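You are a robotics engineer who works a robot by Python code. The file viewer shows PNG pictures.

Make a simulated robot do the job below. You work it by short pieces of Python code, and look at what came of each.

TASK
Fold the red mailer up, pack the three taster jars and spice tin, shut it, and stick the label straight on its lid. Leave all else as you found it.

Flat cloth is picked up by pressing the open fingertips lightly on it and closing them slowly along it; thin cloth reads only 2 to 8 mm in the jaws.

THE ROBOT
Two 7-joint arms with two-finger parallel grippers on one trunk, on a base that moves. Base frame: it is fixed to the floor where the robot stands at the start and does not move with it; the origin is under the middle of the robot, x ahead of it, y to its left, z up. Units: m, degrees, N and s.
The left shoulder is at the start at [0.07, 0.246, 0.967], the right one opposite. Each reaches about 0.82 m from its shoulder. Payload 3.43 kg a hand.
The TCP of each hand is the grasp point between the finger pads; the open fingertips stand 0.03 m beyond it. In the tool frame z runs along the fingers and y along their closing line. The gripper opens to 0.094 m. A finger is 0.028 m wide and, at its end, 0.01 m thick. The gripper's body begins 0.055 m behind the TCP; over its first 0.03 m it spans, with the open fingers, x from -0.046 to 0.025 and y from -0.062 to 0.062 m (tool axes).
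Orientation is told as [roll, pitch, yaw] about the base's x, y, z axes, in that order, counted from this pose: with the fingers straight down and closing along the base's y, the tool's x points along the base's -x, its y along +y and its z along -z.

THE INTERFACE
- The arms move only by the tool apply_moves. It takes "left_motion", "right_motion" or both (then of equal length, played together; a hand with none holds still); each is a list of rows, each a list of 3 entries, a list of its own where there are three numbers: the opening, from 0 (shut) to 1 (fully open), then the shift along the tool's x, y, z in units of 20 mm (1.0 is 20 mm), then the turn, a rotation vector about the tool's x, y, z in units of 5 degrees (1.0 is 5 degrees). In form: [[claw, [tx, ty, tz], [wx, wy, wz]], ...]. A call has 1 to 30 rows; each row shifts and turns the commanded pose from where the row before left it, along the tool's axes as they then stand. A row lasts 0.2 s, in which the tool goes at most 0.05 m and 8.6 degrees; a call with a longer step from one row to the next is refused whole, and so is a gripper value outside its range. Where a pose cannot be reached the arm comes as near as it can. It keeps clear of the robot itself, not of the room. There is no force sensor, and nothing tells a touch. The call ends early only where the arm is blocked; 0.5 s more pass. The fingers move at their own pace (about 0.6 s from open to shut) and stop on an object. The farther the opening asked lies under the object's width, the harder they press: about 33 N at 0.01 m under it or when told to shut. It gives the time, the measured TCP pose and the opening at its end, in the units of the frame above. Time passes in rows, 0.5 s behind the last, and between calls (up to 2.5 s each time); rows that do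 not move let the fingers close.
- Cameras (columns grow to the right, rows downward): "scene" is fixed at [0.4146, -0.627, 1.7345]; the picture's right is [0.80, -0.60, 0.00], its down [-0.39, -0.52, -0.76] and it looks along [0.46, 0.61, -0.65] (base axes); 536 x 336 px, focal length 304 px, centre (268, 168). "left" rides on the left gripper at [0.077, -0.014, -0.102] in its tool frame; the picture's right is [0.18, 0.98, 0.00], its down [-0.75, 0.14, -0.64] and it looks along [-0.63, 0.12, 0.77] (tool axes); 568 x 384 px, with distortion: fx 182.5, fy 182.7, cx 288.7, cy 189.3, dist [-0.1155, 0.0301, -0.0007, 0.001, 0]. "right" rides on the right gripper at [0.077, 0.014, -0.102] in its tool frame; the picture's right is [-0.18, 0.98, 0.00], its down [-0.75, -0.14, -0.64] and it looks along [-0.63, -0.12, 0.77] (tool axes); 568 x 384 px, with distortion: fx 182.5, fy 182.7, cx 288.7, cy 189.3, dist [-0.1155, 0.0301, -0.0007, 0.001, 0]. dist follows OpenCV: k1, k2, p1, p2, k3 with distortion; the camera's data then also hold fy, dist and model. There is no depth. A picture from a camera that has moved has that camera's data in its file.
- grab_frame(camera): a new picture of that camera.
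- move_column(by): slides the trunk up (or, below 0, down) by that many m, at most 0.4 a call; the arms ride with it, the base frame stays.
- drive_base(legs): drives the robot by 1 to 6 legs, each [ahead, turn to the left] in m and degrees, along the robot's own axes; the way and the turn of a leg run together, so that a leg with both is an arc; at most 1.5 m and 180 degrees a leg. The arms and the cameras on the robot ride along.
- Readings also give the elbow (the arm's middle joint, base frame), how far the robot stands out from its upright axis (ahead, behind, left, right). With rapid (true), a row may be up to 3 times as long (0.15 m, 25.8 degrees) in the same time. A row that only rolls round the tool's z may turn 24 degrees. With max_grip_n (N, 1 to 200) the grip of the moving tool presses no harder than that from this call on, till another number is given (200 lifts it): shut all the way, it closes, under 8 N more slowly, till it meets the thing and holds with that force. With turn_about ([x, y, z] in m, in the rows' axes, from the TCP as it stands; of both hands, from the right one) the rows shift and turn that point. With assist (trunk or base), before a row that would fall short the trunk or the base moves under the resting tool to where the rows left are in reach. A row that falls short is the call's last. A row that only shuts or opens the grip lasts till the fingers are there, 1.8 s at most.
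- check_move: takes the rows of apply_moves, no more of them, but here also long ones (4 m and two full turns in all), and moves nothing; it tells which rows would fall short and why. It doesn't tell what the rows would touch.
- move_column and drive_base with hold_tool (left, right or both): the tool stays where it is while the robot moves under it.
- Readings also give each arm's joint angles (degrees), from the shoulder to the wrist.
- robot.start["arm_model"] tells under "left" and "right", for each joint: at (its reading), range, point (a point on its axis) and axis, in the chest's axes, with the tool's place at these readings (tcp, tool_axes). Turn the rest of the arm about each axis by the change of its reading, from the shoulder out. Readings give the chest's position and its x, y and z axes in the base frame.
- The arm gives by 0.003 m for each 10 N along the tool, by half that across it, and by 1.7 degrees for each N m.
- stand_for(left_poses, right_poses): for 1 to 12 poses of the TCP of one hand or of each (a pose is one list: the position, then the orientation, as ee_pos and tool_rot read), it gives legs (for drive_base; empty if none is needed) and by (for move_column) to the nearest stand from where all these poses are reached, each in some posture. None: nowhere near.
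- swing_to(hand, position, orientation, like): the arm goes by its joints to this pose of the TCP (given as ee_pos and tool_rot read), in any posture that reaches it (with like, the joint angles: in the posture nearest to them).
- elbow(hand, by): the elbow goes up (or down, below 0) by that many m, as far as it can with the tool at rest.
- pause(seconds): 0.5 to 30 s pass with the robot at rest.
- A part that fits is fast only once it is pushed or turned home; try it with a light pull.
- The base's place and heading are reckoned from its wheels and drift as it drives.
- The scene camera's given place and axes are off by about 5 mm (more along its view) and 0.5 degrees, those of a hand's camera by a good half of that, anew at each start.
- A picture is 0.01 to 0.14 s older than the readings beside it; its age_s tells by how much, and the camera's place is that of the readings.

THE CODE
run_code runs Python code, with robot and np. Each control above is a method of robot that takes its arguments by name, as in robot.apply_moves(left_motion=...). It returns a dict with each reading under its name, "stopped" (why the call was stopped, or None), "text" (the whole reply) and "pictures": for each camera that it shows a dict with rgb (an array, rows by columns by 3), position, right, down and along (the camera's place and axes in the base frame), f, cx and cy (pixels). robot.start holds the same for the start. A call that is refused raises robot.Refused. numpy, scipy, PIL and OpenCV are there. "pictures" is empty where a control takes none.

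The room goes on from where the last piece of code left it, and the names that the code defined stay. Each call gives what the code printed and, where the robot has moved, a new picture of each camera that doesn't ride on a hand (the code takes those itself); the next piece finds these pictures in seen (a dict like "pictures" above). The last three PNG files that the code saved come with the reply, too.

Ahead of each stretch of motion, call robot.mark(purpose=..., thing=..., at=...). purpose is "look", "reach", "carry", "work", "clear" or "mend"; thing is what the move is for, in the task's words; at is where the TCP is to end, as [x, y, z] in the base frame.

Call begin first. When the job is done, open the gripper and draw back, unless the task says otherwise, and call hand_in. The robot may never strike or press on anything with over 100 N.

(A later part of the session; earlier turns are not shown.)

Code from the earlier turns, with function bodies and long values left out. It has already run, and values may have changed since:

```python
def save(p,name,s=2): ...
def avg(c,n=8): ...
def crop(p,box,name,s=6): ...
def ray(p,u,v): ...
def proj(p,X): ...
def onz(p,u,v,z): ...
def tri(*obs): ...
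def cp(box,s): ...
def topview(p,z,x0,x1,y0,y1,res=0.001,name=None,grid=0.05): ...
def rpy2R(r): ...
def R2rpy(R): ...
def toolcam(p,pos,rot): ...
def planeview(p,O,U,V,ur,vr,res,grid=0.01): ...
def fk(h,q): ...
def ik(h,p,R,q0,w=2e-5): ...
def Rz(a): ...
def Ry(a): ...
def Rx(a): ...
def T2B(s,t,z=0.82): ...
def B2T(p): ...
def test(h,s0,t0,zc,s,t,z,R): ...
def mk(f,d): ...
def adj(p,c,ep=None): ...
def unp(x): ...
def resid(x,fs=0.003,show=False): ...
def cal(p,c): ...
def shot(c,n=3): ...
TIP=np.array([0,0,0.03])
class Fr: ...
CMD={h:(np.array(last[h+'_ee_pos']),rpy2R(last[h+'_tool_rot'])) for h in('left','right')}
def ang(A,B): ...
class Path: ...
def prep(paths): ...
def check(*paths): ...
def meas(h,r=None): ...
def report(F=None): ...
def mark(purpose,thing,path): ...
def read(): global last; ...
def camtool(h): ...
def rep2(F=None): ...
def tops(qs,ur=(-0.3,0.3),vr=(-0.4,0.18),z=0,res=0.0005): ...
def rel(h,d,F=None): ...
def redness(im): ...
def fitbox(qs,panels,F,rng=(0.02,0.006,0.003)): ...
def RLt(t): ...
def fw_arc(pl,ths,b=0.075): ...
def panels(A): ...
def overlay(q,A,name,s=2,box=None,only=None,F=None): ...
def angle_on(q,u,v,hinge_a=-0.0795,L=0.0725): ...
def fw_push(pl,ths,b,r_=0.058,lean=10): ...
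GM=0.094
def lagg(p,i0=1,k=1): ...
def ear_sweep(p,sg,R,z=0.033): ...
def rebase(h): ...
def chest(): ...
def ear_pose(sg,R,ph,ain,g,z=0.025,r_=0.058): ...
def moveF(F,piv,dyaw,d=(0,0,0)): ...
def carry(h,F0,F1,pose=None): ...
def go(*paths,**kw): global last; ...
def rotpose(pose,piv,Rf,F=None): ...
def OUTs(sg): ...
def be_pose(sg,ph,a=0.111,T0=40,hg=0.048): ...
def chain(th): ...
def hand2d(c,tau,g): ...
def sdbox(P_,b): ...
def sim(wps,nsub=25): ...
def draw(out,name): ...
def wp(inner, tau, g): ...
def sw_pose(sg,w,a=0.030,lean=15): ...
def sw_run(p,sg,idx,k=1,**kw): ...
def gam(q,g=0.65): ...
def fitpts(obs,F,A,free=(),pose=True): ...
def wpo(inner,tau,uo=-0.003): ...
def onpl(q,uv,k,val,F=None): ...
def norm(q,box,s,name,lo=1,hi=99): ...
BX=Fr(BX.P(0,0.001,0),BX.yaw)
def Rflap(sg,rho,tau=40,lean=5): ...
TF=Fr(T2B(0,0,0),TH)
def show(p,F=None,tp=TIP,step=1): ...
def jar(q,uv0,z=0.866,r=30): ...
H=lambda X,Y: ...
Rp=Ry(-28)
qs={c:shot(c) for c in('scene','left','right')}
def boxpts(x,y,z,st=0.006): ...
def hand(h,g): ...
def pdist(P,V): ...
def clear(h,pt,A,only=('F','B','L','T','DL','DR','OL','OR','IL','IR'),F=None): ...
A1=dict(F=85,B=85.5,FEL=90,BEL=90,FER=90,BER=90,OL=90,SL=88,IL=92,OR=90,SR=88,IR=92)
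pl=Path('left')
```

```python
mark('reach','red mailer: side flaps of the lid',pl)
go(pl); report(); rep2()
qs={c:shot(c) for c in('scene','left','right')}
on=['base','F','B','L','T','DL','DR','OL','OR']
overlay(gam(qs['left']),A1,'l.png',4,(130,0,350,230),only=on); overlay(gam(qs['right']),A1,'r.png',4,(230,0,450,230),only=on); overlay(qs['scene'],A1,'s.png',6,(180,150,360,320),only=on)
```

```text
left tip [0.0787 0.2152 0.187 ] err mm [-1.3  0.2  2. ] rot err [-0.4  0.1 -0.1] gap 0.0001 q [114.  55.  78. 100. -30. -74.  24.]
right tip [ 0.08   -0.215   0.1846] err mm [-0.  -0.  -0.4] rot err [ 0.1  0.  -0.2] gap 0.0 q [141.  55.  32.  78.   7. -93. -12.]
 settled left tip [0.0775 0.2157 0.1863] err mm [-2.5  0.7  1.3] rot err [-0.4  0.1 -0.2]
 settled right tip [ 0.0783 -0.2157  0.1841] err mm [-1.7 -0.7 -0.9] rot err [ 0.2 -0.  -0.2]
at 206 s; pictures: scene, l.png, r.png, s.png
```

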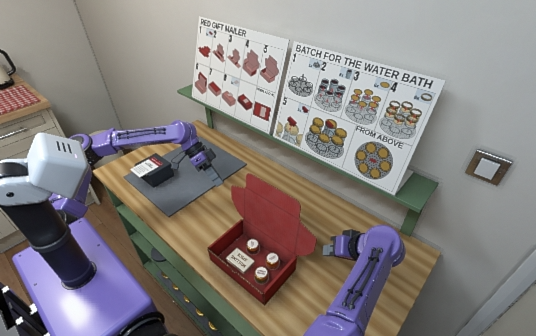

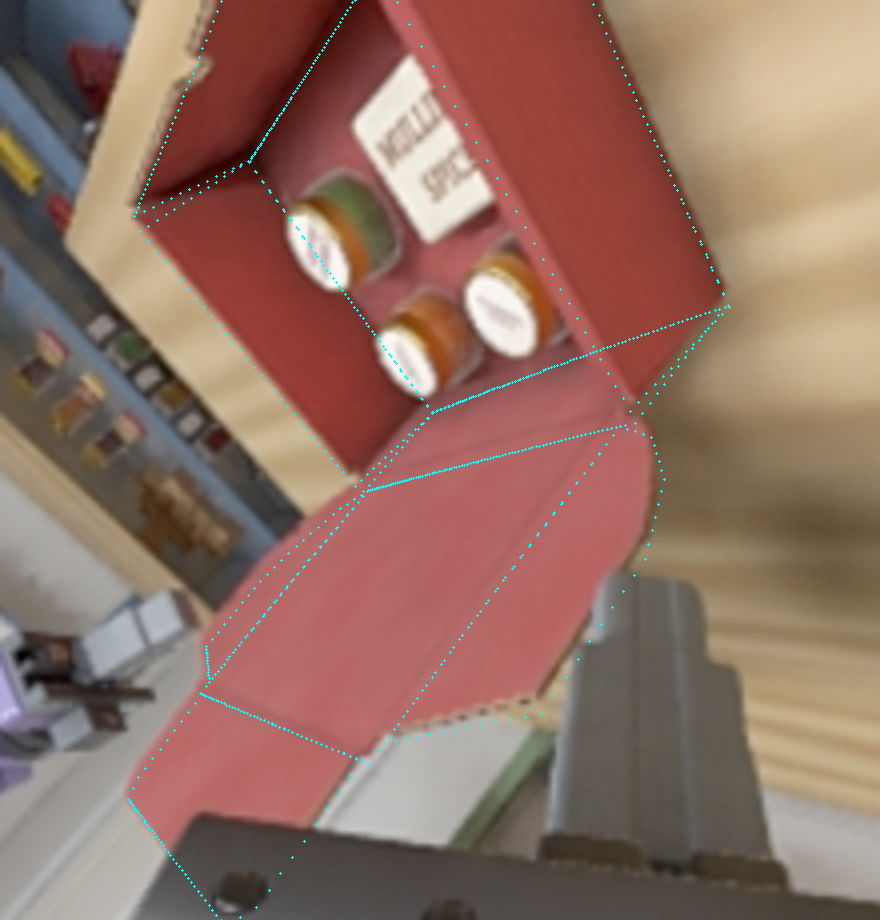

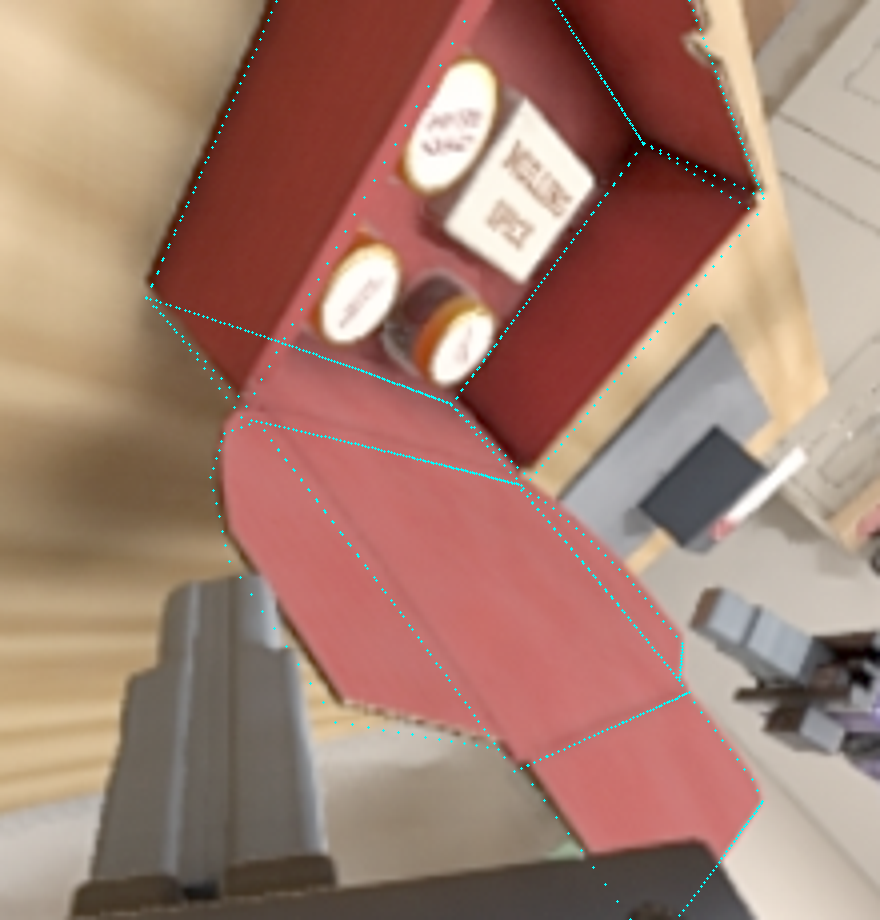

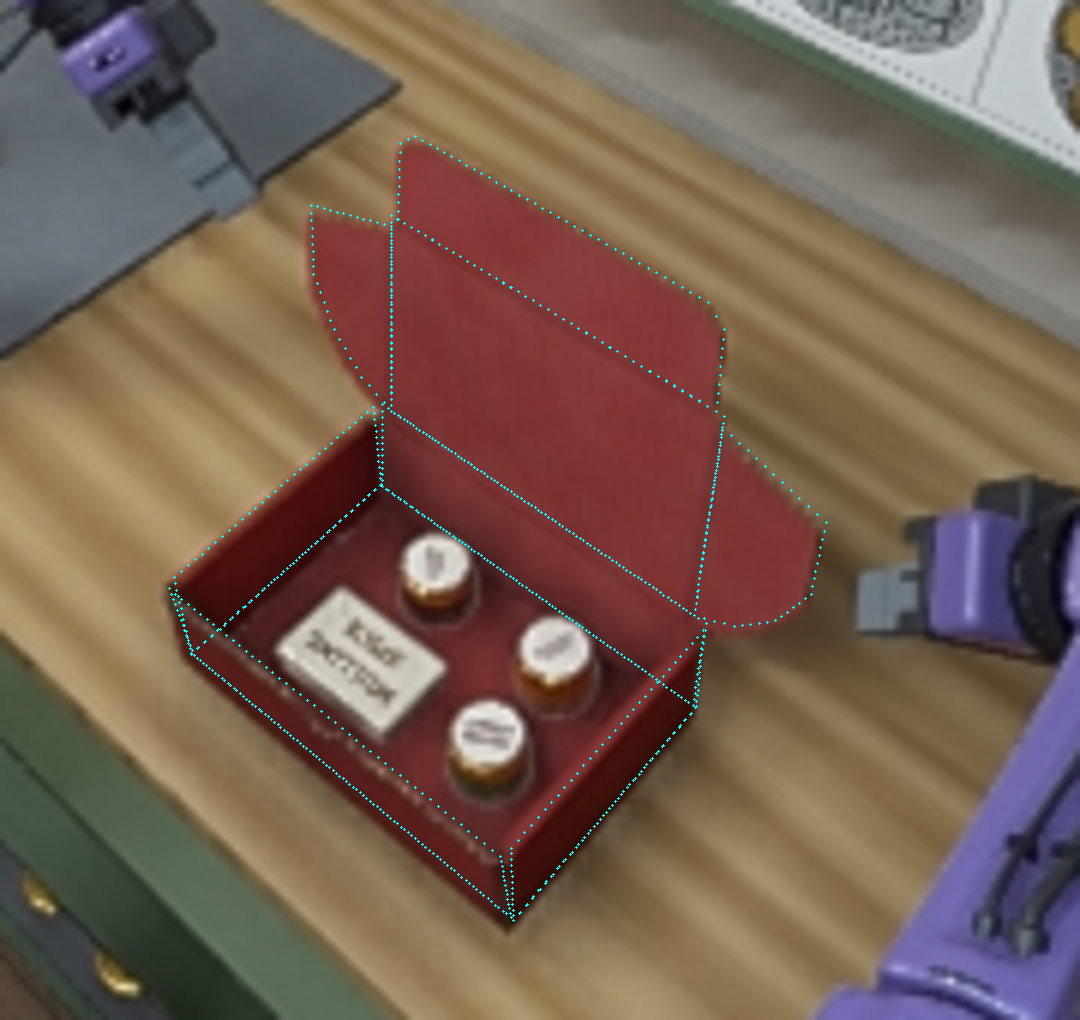

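```python
cl=cp((130,0),4); cr=cp((230,0),4); cs=cp((180,150),6); L_,R_,S_=qs['left'],qs['right'],qs['scene']
obs=[(L_,(0.080,0.124,-0.002),cl(728,297)),(L_,('DL',4),cl(537,697)),(L_,('DL',5),cl(385,735)),(L_,('L',1),cl(360,755)),(L_,('L',2),cl(203,680)),(L_,('DR',4),cl(202,632)),(L_,('F',2),cl(133,205)),
(R_,(0.080,-0.124,-0.002),cr(148,280)),(R_,('DR',4),cr(343,700)),(R_,('DR',5),cr(500,741)),(R_,('L',2),cr(528,762)),(R_,('L',1),cr(686,688)),(R_,('DL',4),cr(684,635)),(R_,('F',1),cr(762,183)),
(S_,(-0.080,-0.124,-0.002),cs(510,933)),(S_,('DR',4),cs(822,530)),(S_,('DL',4),cs(308,212))]
Fn,An=fitpts(obs,BX,dict(A1,L=0),free=('B','L','F'))
Pn=panels(An); print(Pn['DL'].round(4)); print(Pn['L'].round(4))
for nm,o in[('DL4',[(L_,*cl(537,697)),(R_,*cr(684,635)),(S_,*cs(308,212))]),('DR4',[(R_,*cr(343,700)),(L_,*cl(202,632)),(S_,*cs(822,530))]),('L1',[(L_,*cl(360,755)),(R_,*cr(686,688))]),('L2',[(L_,*cl(203,680)),(R_,*cr(528,762))])]:
    X,r=tri(*o); print(nm,Fn.inv(X).round(4),r)
overlay(gam(L_),An,'l.png',4,(130,0,350,230),only=on,F=Fn); overlay(gam(R_),An,'r.png',4,(230,0,450,230),only=on,F=Fn)
```

```text
res [ 0.  -0.5 -0.5  0.3 -0.4 -0.4  2.6  0.2 -1.   1.8 -0.3  1.5 -1.6  0.4 -0.5  0.5  0.1  0.2  0.2 -0.9 -3.4 -0.4  0.4  0.   0.3  0.6  2.   2.2 -0.4
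 -0.2 -0.3  0.7 -0.  -0. ] 
rel [-4.7 -0.3  0. ] -0.34 T [ 0.1409 -0.2358  0.823 ] 1.9 {'B': np.float64(95.9), 'L': np.float64(-16.5), 'F': np.float64(85.7)}
[[0.0719 0.113  0.0731]
 [0.0741 0.138  0.0849]
 [0.0787 0.161  0.1095]
 [0.085  0.177  0.1439]
 [0.0949 0.177  0.197 ]
 [0.0987 0.113  0.2176]]
[[ 0.0719  0.113   0.0731]
 [ 0.1002  0.113   0.2255]
 [ 0.1002 -0.113   0.2255]
 [ 0.0719 -0.113   0.0731]]
DL4 [0.095  0.1771 0.1961] [0.0004, 0.0008, 0.0004]
DR4 [ 0.0952 -0.1763  0.1958] [0.0007, 0.0031, 0.0025]
L1 [0.0997 0.1074 0.2259] [0.0007, 0.0007]
L2 [ 0.0988 -0.1071  0.2246] [0.0032, 0.0032]
at 206 s; pictures: l.png, r.png
```

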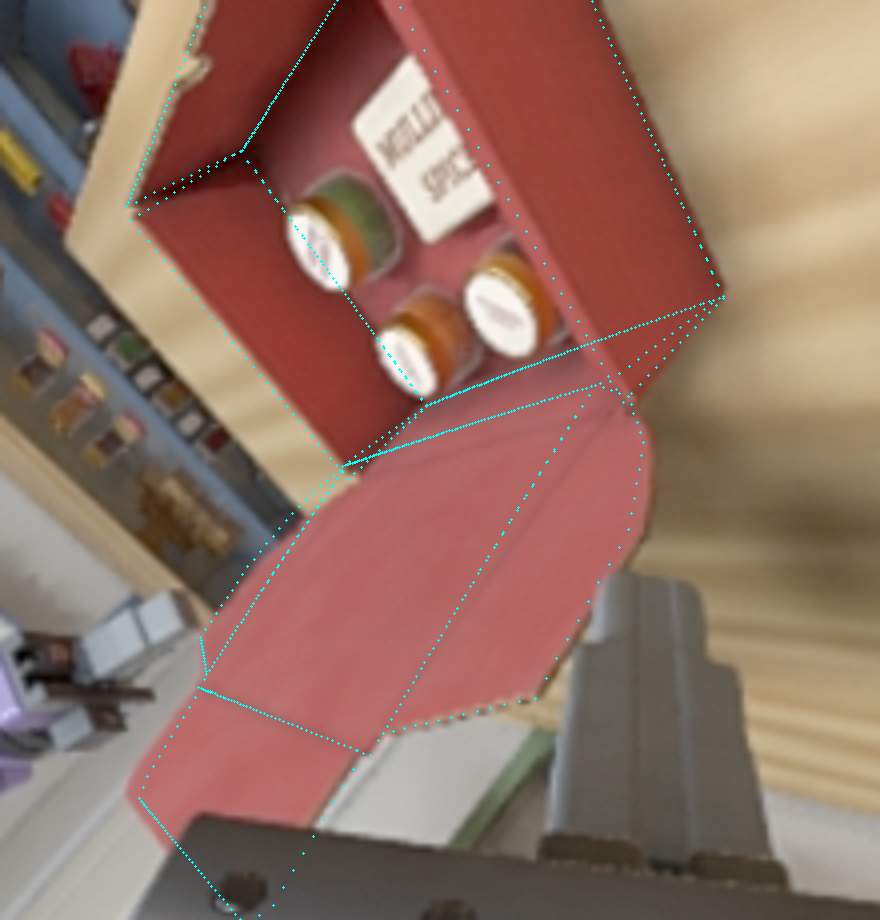

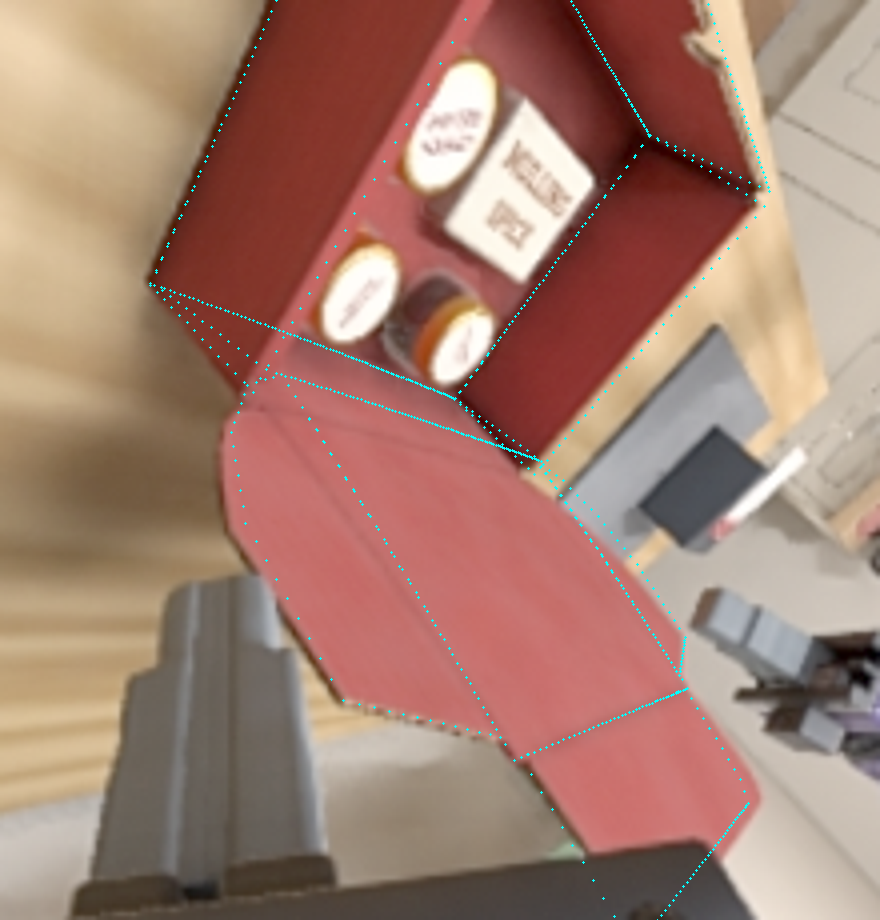

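```python
BX=Fn; A1=dict(A1,B=85.5,F=85.5,L=0)
HL=np.array([0.0853,0.0733])
def lidp(sg,x,u,v,psi=94.5):
    p=np.radians(psi); az=HL+x*np.array([-np.cos(p),np.sin(p)])+v*np.array([-np.sin(p),-np.cos(p)]); return np.array([az[0],sg*(0.113+u),az[1]])
MB=lambda sg:np.array([0,-sg*0.008,0.029])
RF=lambda sg:Rflap(sg,21,44,4)
def fpose(sg,u,v,x=0.114): return BX.pose(lidp(sg,x,u/1000,v/1000),RF(sg),tp=MB(sg))
UV=[(65,-6),(64,0),(63.3,7),(62.6,16),(60.3,29),(55.8,40),(48.2,51),(38.3,59),(26.8,64.5),(15,68),(6,70),(0.5,70)]
for h in('left','right'): rebase(h)
P={}
for h,sg in(('left',1),('right',-1)):
    p=Path(h); p.to(fpose(sg,70,-8),0.0,tp=MB(sg),n=4)
    for u,v in UV[:6]: p.add(fpose(sg,u,v))
    P[h]=p
    f=Path(h); f.pts=list(p.pts)
    for u,v in UV[6:]: f.add(fpose(sg,u,v))
    print(h,clear(h,f.pts[-1],dict(A1,DL=94,DR=94,L=3),only=('L','T','OL','OR')))
    d=lidp(sg,0.117,0,0.051,32)-lidp(sg,0.117,0,0.051,91.5); f.to(rel(h,(0,0,0)) if 0 else (f.end[0]+BX.R@d,f.end[1]),n=4)
    print(h,clear(h,f.pts[-1],dict(A1,DL=94,DR=94,L=62.5),only=('L','T','OL','OR','IL','IR','F')),BX.inv(f.end[0]+f.end[1]@TIP))
    P[h+'f']=f
    x=RF(sg)@np.array([1,0,0]); print('gamma',np.degrees(np.arctan2(-sg*x[1],x[0])).round(1))
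check(P['leftf'],P['rightf'])
```

```text
left {'fing': ('L', 46), 'body': ('T', 55), 'wrist': ('T', 104), 'cam': ('T', 168)}
left {'fing': ('OL', 6), 'body': ('T', 32), 'wrist': ('T', 89), 'cam': ('T', 99)} [-0.0509  0.1183  0.0871]
gamma 12.9
right {'fing': ('L', 46), 'body': ('T', 55), 'wrist': ('T', 104), 'cam': ('T', 168)}
right {'fing': ('OR', 6), 'body': ('T', 32), 'wrist': ('T', 89), 'cam': ('T', 99)} [-0.0509 -0.1183  0.0871]
gamma 12.9
check 20 rows: every row is in reach
at 206 s; pictures: scene
```

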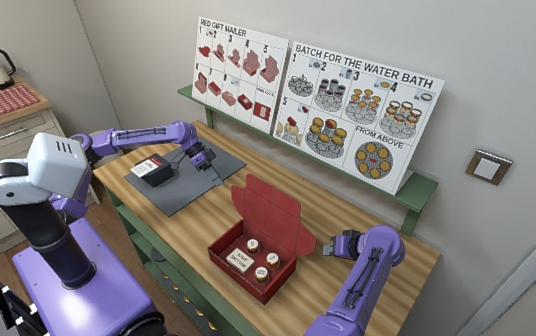

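```python
PL={}
for h,sg in(('left',1),('right',-1)):
    p=Path(h); p.to(fpose(sg,70,-8),0.0,tp=MB(sg),n=4); PL[h]=p
mark('reach','red mailer: side flaps of the lid',PL['left'])
go(PL['left'],PL['right']); report(); rep2()
qs={c:shot(c) for c in('scene','left','right')}
overlay(gam(qs['left']),A1,'l.png',7,(210,90,340,220),only=['L','DL']); overlay(gam(qs['right']),A1,'r.png',7,(230,90,360,220),only=['L','DR']); overlay(qs['scene'],A1,'s.png',6,(180,150,360,320),only=['DL','DR'])
```

```text
left tip [0.1065 0.1889 0.1801] err mm [ 1.3  1.1 -0.4] rot err [ 0.4  0.  -0.1] gap 0.0001 q [113.  49.  75.  93. -25. -69.  36.]
right tip [ 0.1058 -0.1878  0.1817] err mm [0.6 0.  1.2] rot err [-0.1 -0.   0.1] gap 0.0 q [137.  49.  31.  74.  16. -91.   3.]
 settled left tip [0.1057 0.1885 0.1805] err mm [ 0.6  0.6 -0.1] rot err [ 0.4 -0.  -0.1]
 settled right tip [ 0.1056 -0.1892  0.1817] err mm [ 0.5 -1.4  1.2] rot err [-0.  -0.1  0.1]
at 207 s; pictures: scene, l.png, r.png, s.png
```

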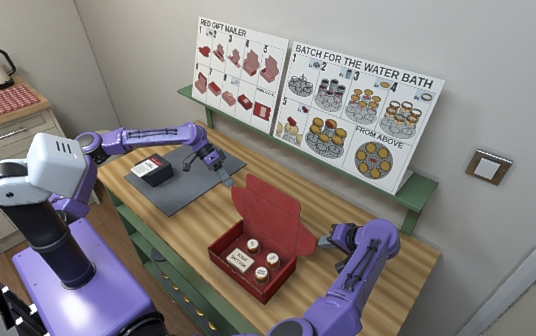

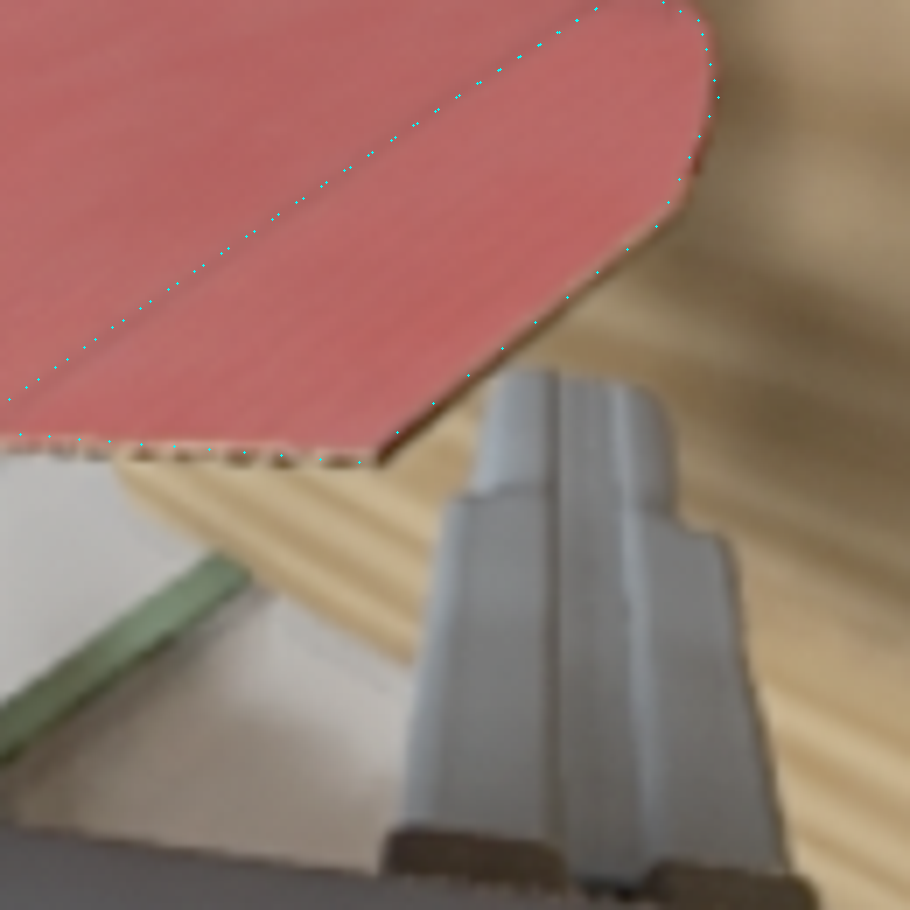

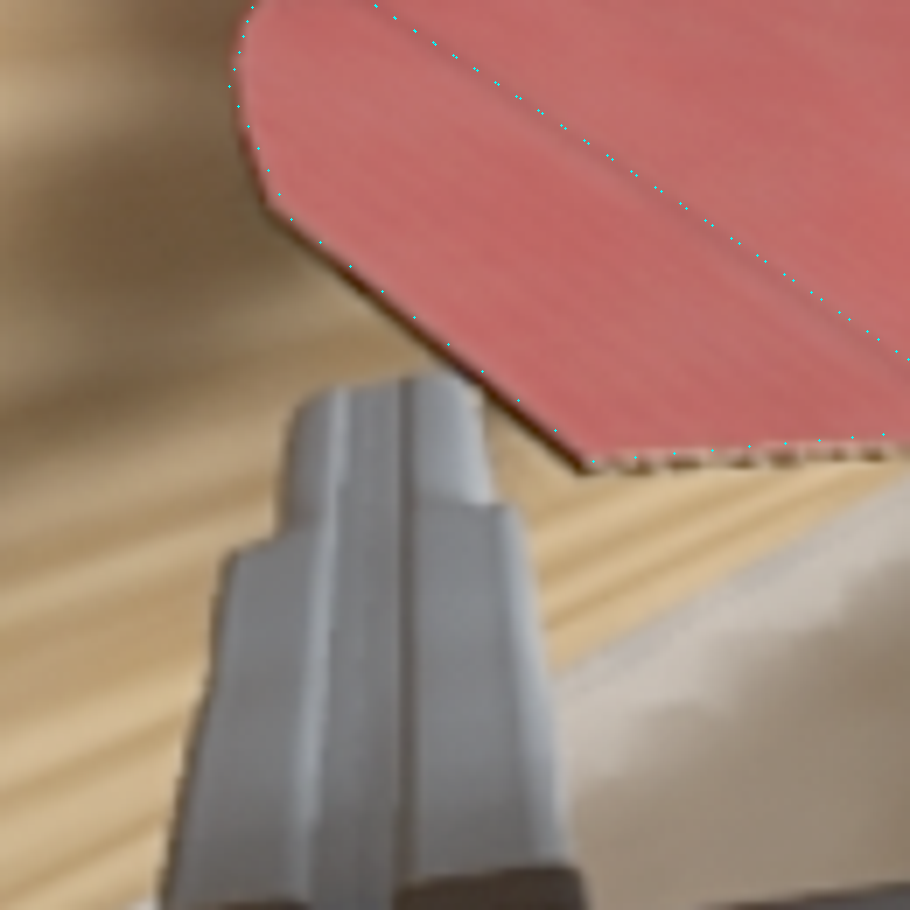

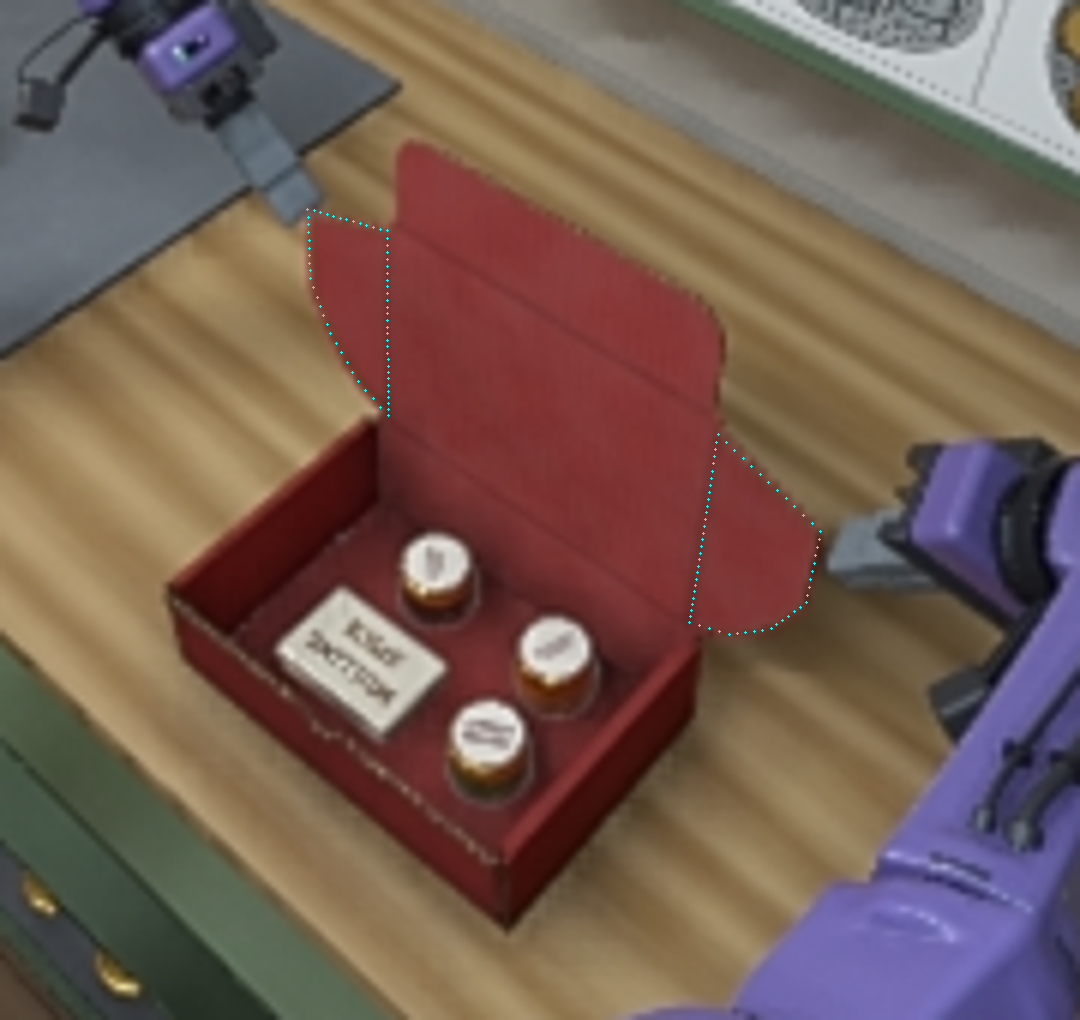

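```python
PL={}
for h,sg in(('left',1),('right',-1)):
    p=Path(h)
    for u,v in [(65.5,-6),(64,0),(63,7),(62,16),(59.8,29),(54.5,42)]: p.add(fpose(sg,u,v))
    PL[h]=p
mark('work','red mailer: fold the side flaps of the lid in',PL['left'])
go(PL['left'],PL['right']); report(); rep2()
qs={c:shot(c) for c in('scene','left','right')}
A2=dict(A1,DL=31,DR=31,L=4)
overlay(gam(qs['left']),A2,'l.png',5,(150,40,350,230),only=['L','DL']); overlay(gam(qs['right']),A2,'r.png',5,(220,40,420,230),only=['L','DR']); overlay(qs['scene'],A2,'s.png',6,(180,150,360,320),only=['L','T','DL','DR'])
```

```text
left tip [0.0575 0.1741 0.1839] err mm [ 2.2  1.8 -0.6] rot err [ 0.4 -0.2 -0.1] gap 0.0001 q [117.  54.  74. 106. -30. -65.  42.]
right tip [ 0.0565 -0.1743  0.1829] err mm [ 1.2 -2.  -1.5] rot err [-0.3  0.1 -0. ] gap 0.0 q [150.  56.  25.  90.   8. -86.   6.]
 settled left tip [0.0565 0.1745 0.1838] err mm [ 1.2  2.2 -0.7] rot err [ 0.3 -0.1 -0.1]
 settled right tip [ 0.0539 -0.1764  0.1831] err mm [-1.4 -4.  -1.4] rot err [-0.4  0.1  0.2]
at 209 s; pictures: scene, l.png, r.png, s.png
```

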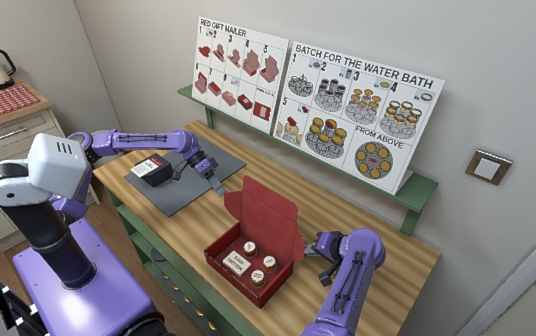

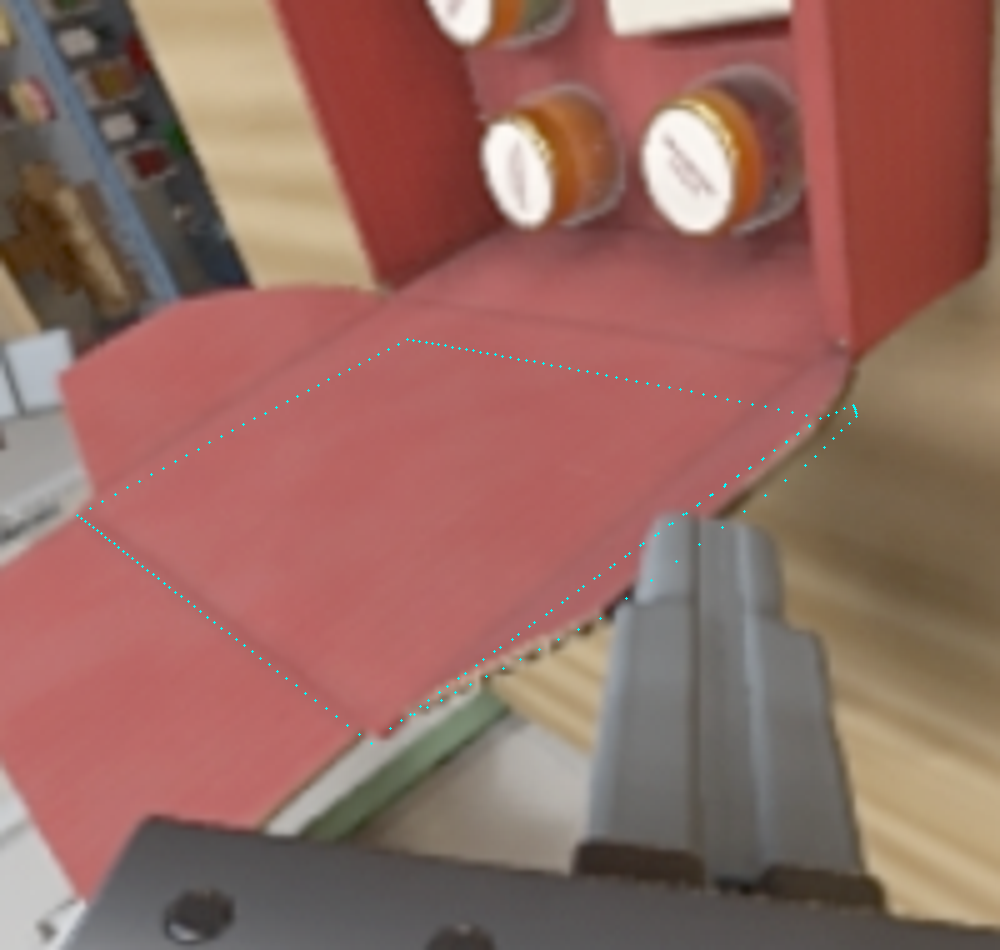

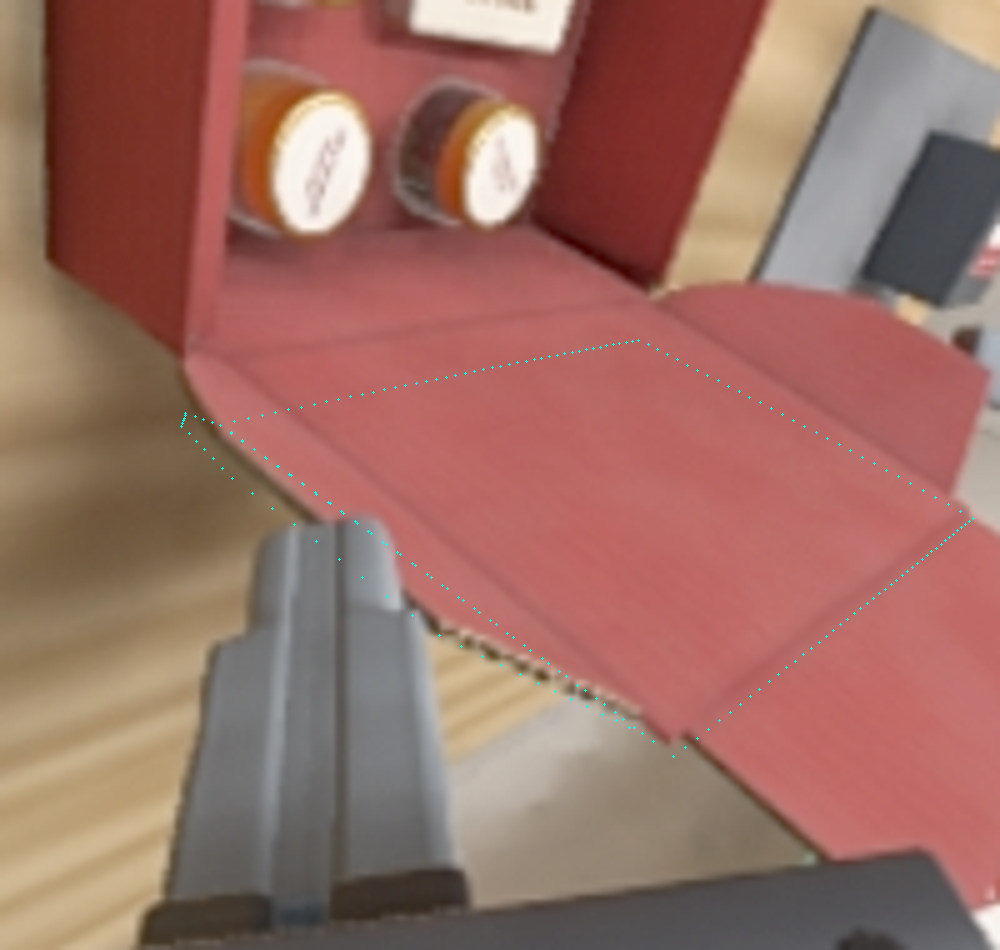

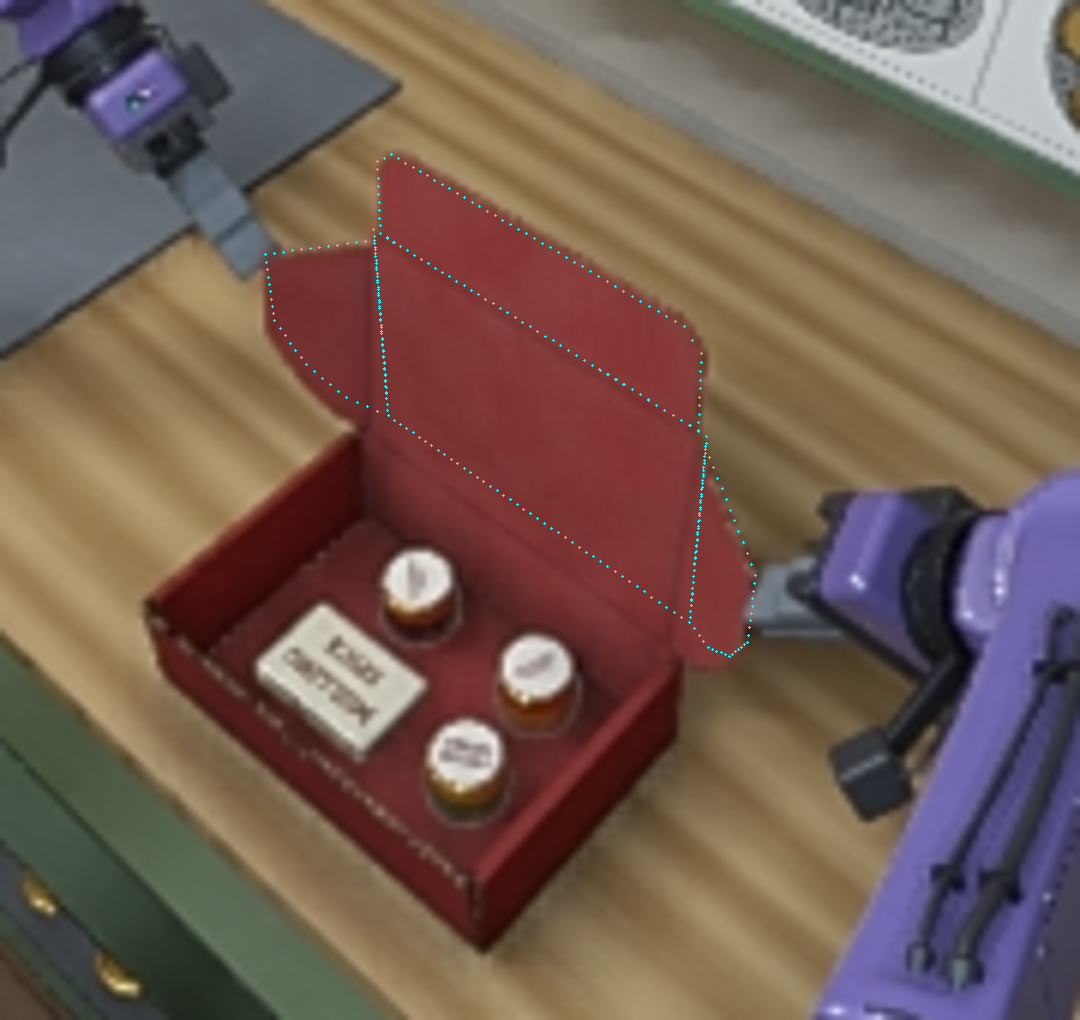

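```python
cl=cp((150,40),5); cr=cp((220,40),5); cs=cp((180,150),6); L_,R_,S_=qs['left'],qs['right'],qs['scene']
obs=[(L_,(0.080,0.124,-0.002),cl(987,265)),(L_,('T',0),cl(362,735)),(L_,('T',5),cl(78,515)),(L_,('DR',4),cl(57,375)),(L_,('DL',5),cl(383,740)),(L_,('L',3),cl(392,297)),
(R_,(0.080,-0.124,-0.002),cr(47,258)),(R_,('T',5),cr(685,735)),(R_,('T',0),cr(972,515)),(R_,('DL',4),cr(990,372)),(R_,('DR',5),cr(670,745)),(R_,('L',0),cr(648,298)),
(S_,(-0.080,-0.124,-0.002),cs(483,952)),(S_,('DL',4),cs(264,257))]
Fn,An=fitpts(obs,BX,dict(A1,DL=22,DR=22),free=('B','L','DL','DR'))
overlay(gam(L_),An,'l.png',5,(150,40,350,230),only=on,F=Fn); overlay(gam(R_),An,'r.png',5,(220,40,420,230),only=on,F=Fn)
Pn=panels(An)
for h,sg,k in(('left',1,'DL'),('right',-1,'DR')):
    p,R=camtool(h); print(h,'M',Fn.inv(p+R@MB(sg)).round(4),'edge',(Pn[k][3]*0.22+Pn[k][4]*0.78).round(4))
```

```text
res [ 0.3 -0.1 -0.  -0.8  0.3 -0.8 -1.2  0.6  3.8 -5.  -0.   0.2  0.6  0.5  0.2  0.5 -1.   1.1  2.7  0.7 -5.  -4.9  0.7  1.4 -0.1  0.6 -0.3 -0.2] 
rel [-16.2   0.7   0. ] -0.7 T [ 0.1247 -0.2356  0.823 ] 1.2 {'B': np.float64(86.0), 'L': np.float64(-2.3), 'DL': np.float64(33.0), 'DR': np.float64(26.8)}
left M [0.0677 0.1698 0.1895] edge [0.0624 0.1667 0.1906]
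right M [ 0.0692 -0.1714  0.1888] edge [ 0.0685 -0.1701  0.1899]
at 209 s; pictures: l.png, r.png
```

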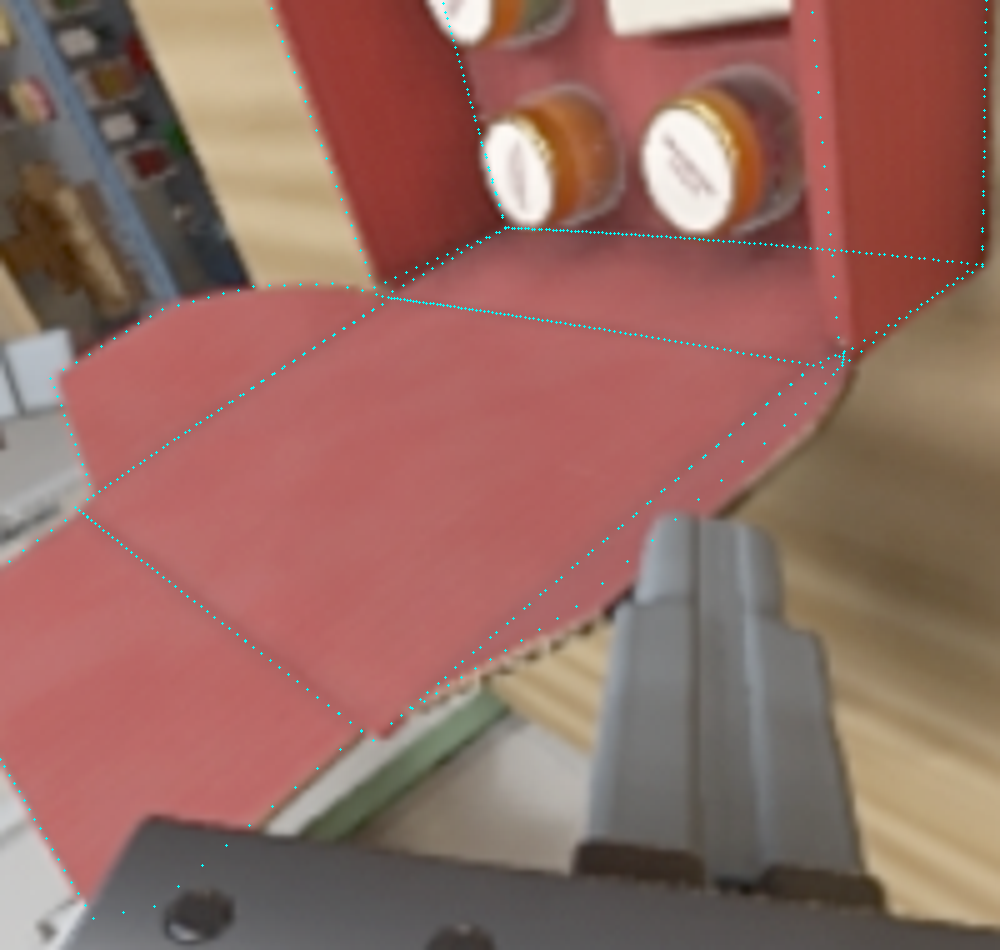

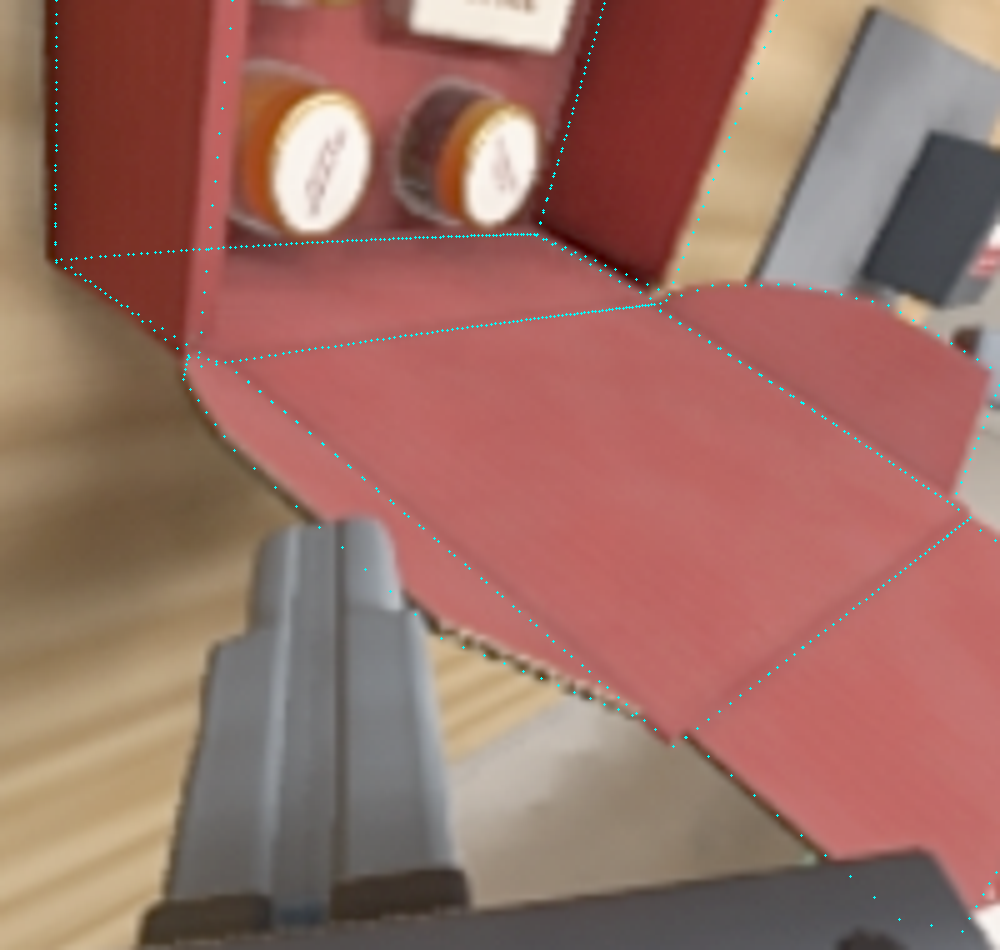

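```python
BX=Fn; A1=dict(A1,B=86,L=-2)
def fpose(sg,u,v,x=0.1155,psi=96): return BX.pose(lidp(sg,x,u/1000,v/1000,psi),RF(sg),tp=MB(sg))
PL={}
for h,sg in(('left',1),('right',-1)):
    print(h,BX.inv(CMD[h][0]+CMD[h][1]@MB(sg)).round(4),lidp(sg,0.1155,0.057,0.029,96).round(4))
    p=Path(h)
    for u,v in [(49,38),(40,47.5),(29,55),(17.5,60),(7.5,62),(-1.5,63)]: p.add(fpose(sg,u,v))
    PL[h]=p
mark('work','red mailer: fold the side flaps of the lid in',PL['left'])
go(PL['left'],PL['right']); report(); rep2()
qs={c:shot(c) for c in('scene','left','right')}
A2=dict(A1,DL=93,DR=93)
overlay(gam(qs['left']),A2,'l.png',4,(100,0,380,230),only=on); overlay(gam(qs['right']),A2,'r.png',4,(190,0,470,230),only=on); overlay(qs['scene'],A2,'s.png',6,(180,150,360,320),only=on)
```

```text
left [0.0665 0.1677 0.1902] [0.0685 0.17   0.1912]
right [ 0.0706 -0.1673  0.1902] [ 0.0685 -0.17    0.1912]
left tip [0.0385 0.1177 0.1885] err mm [ 0.9  1.3 -0.5] rot err [ 0.2 -0.3  0.2] gap 0.0001 q [118.  48.  74. 111. -35. -58.  50.]
right tip [ 0.0385 -0.1174  0.1883] err mm [ 0.9 -1.1 -0.7] rot err [-0.1 -0.  -0.3] gap 0.0 q [158.  58.  24. 104.   2. -75.  11.]
 settled left tip [0.0366 0.1173 0.1871] err mm [-1.1  0.9 -1.9] rot err [ 0.2 -0.2  0.1]
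 settled right tip [ 0.0366 -0.1177  0.1869] err mm [-1.  -1.4 -2.1] rot err [-0.1  0.2 -0.2]
at 211 s; pictures: scene, l.png, r.png, s.png
```

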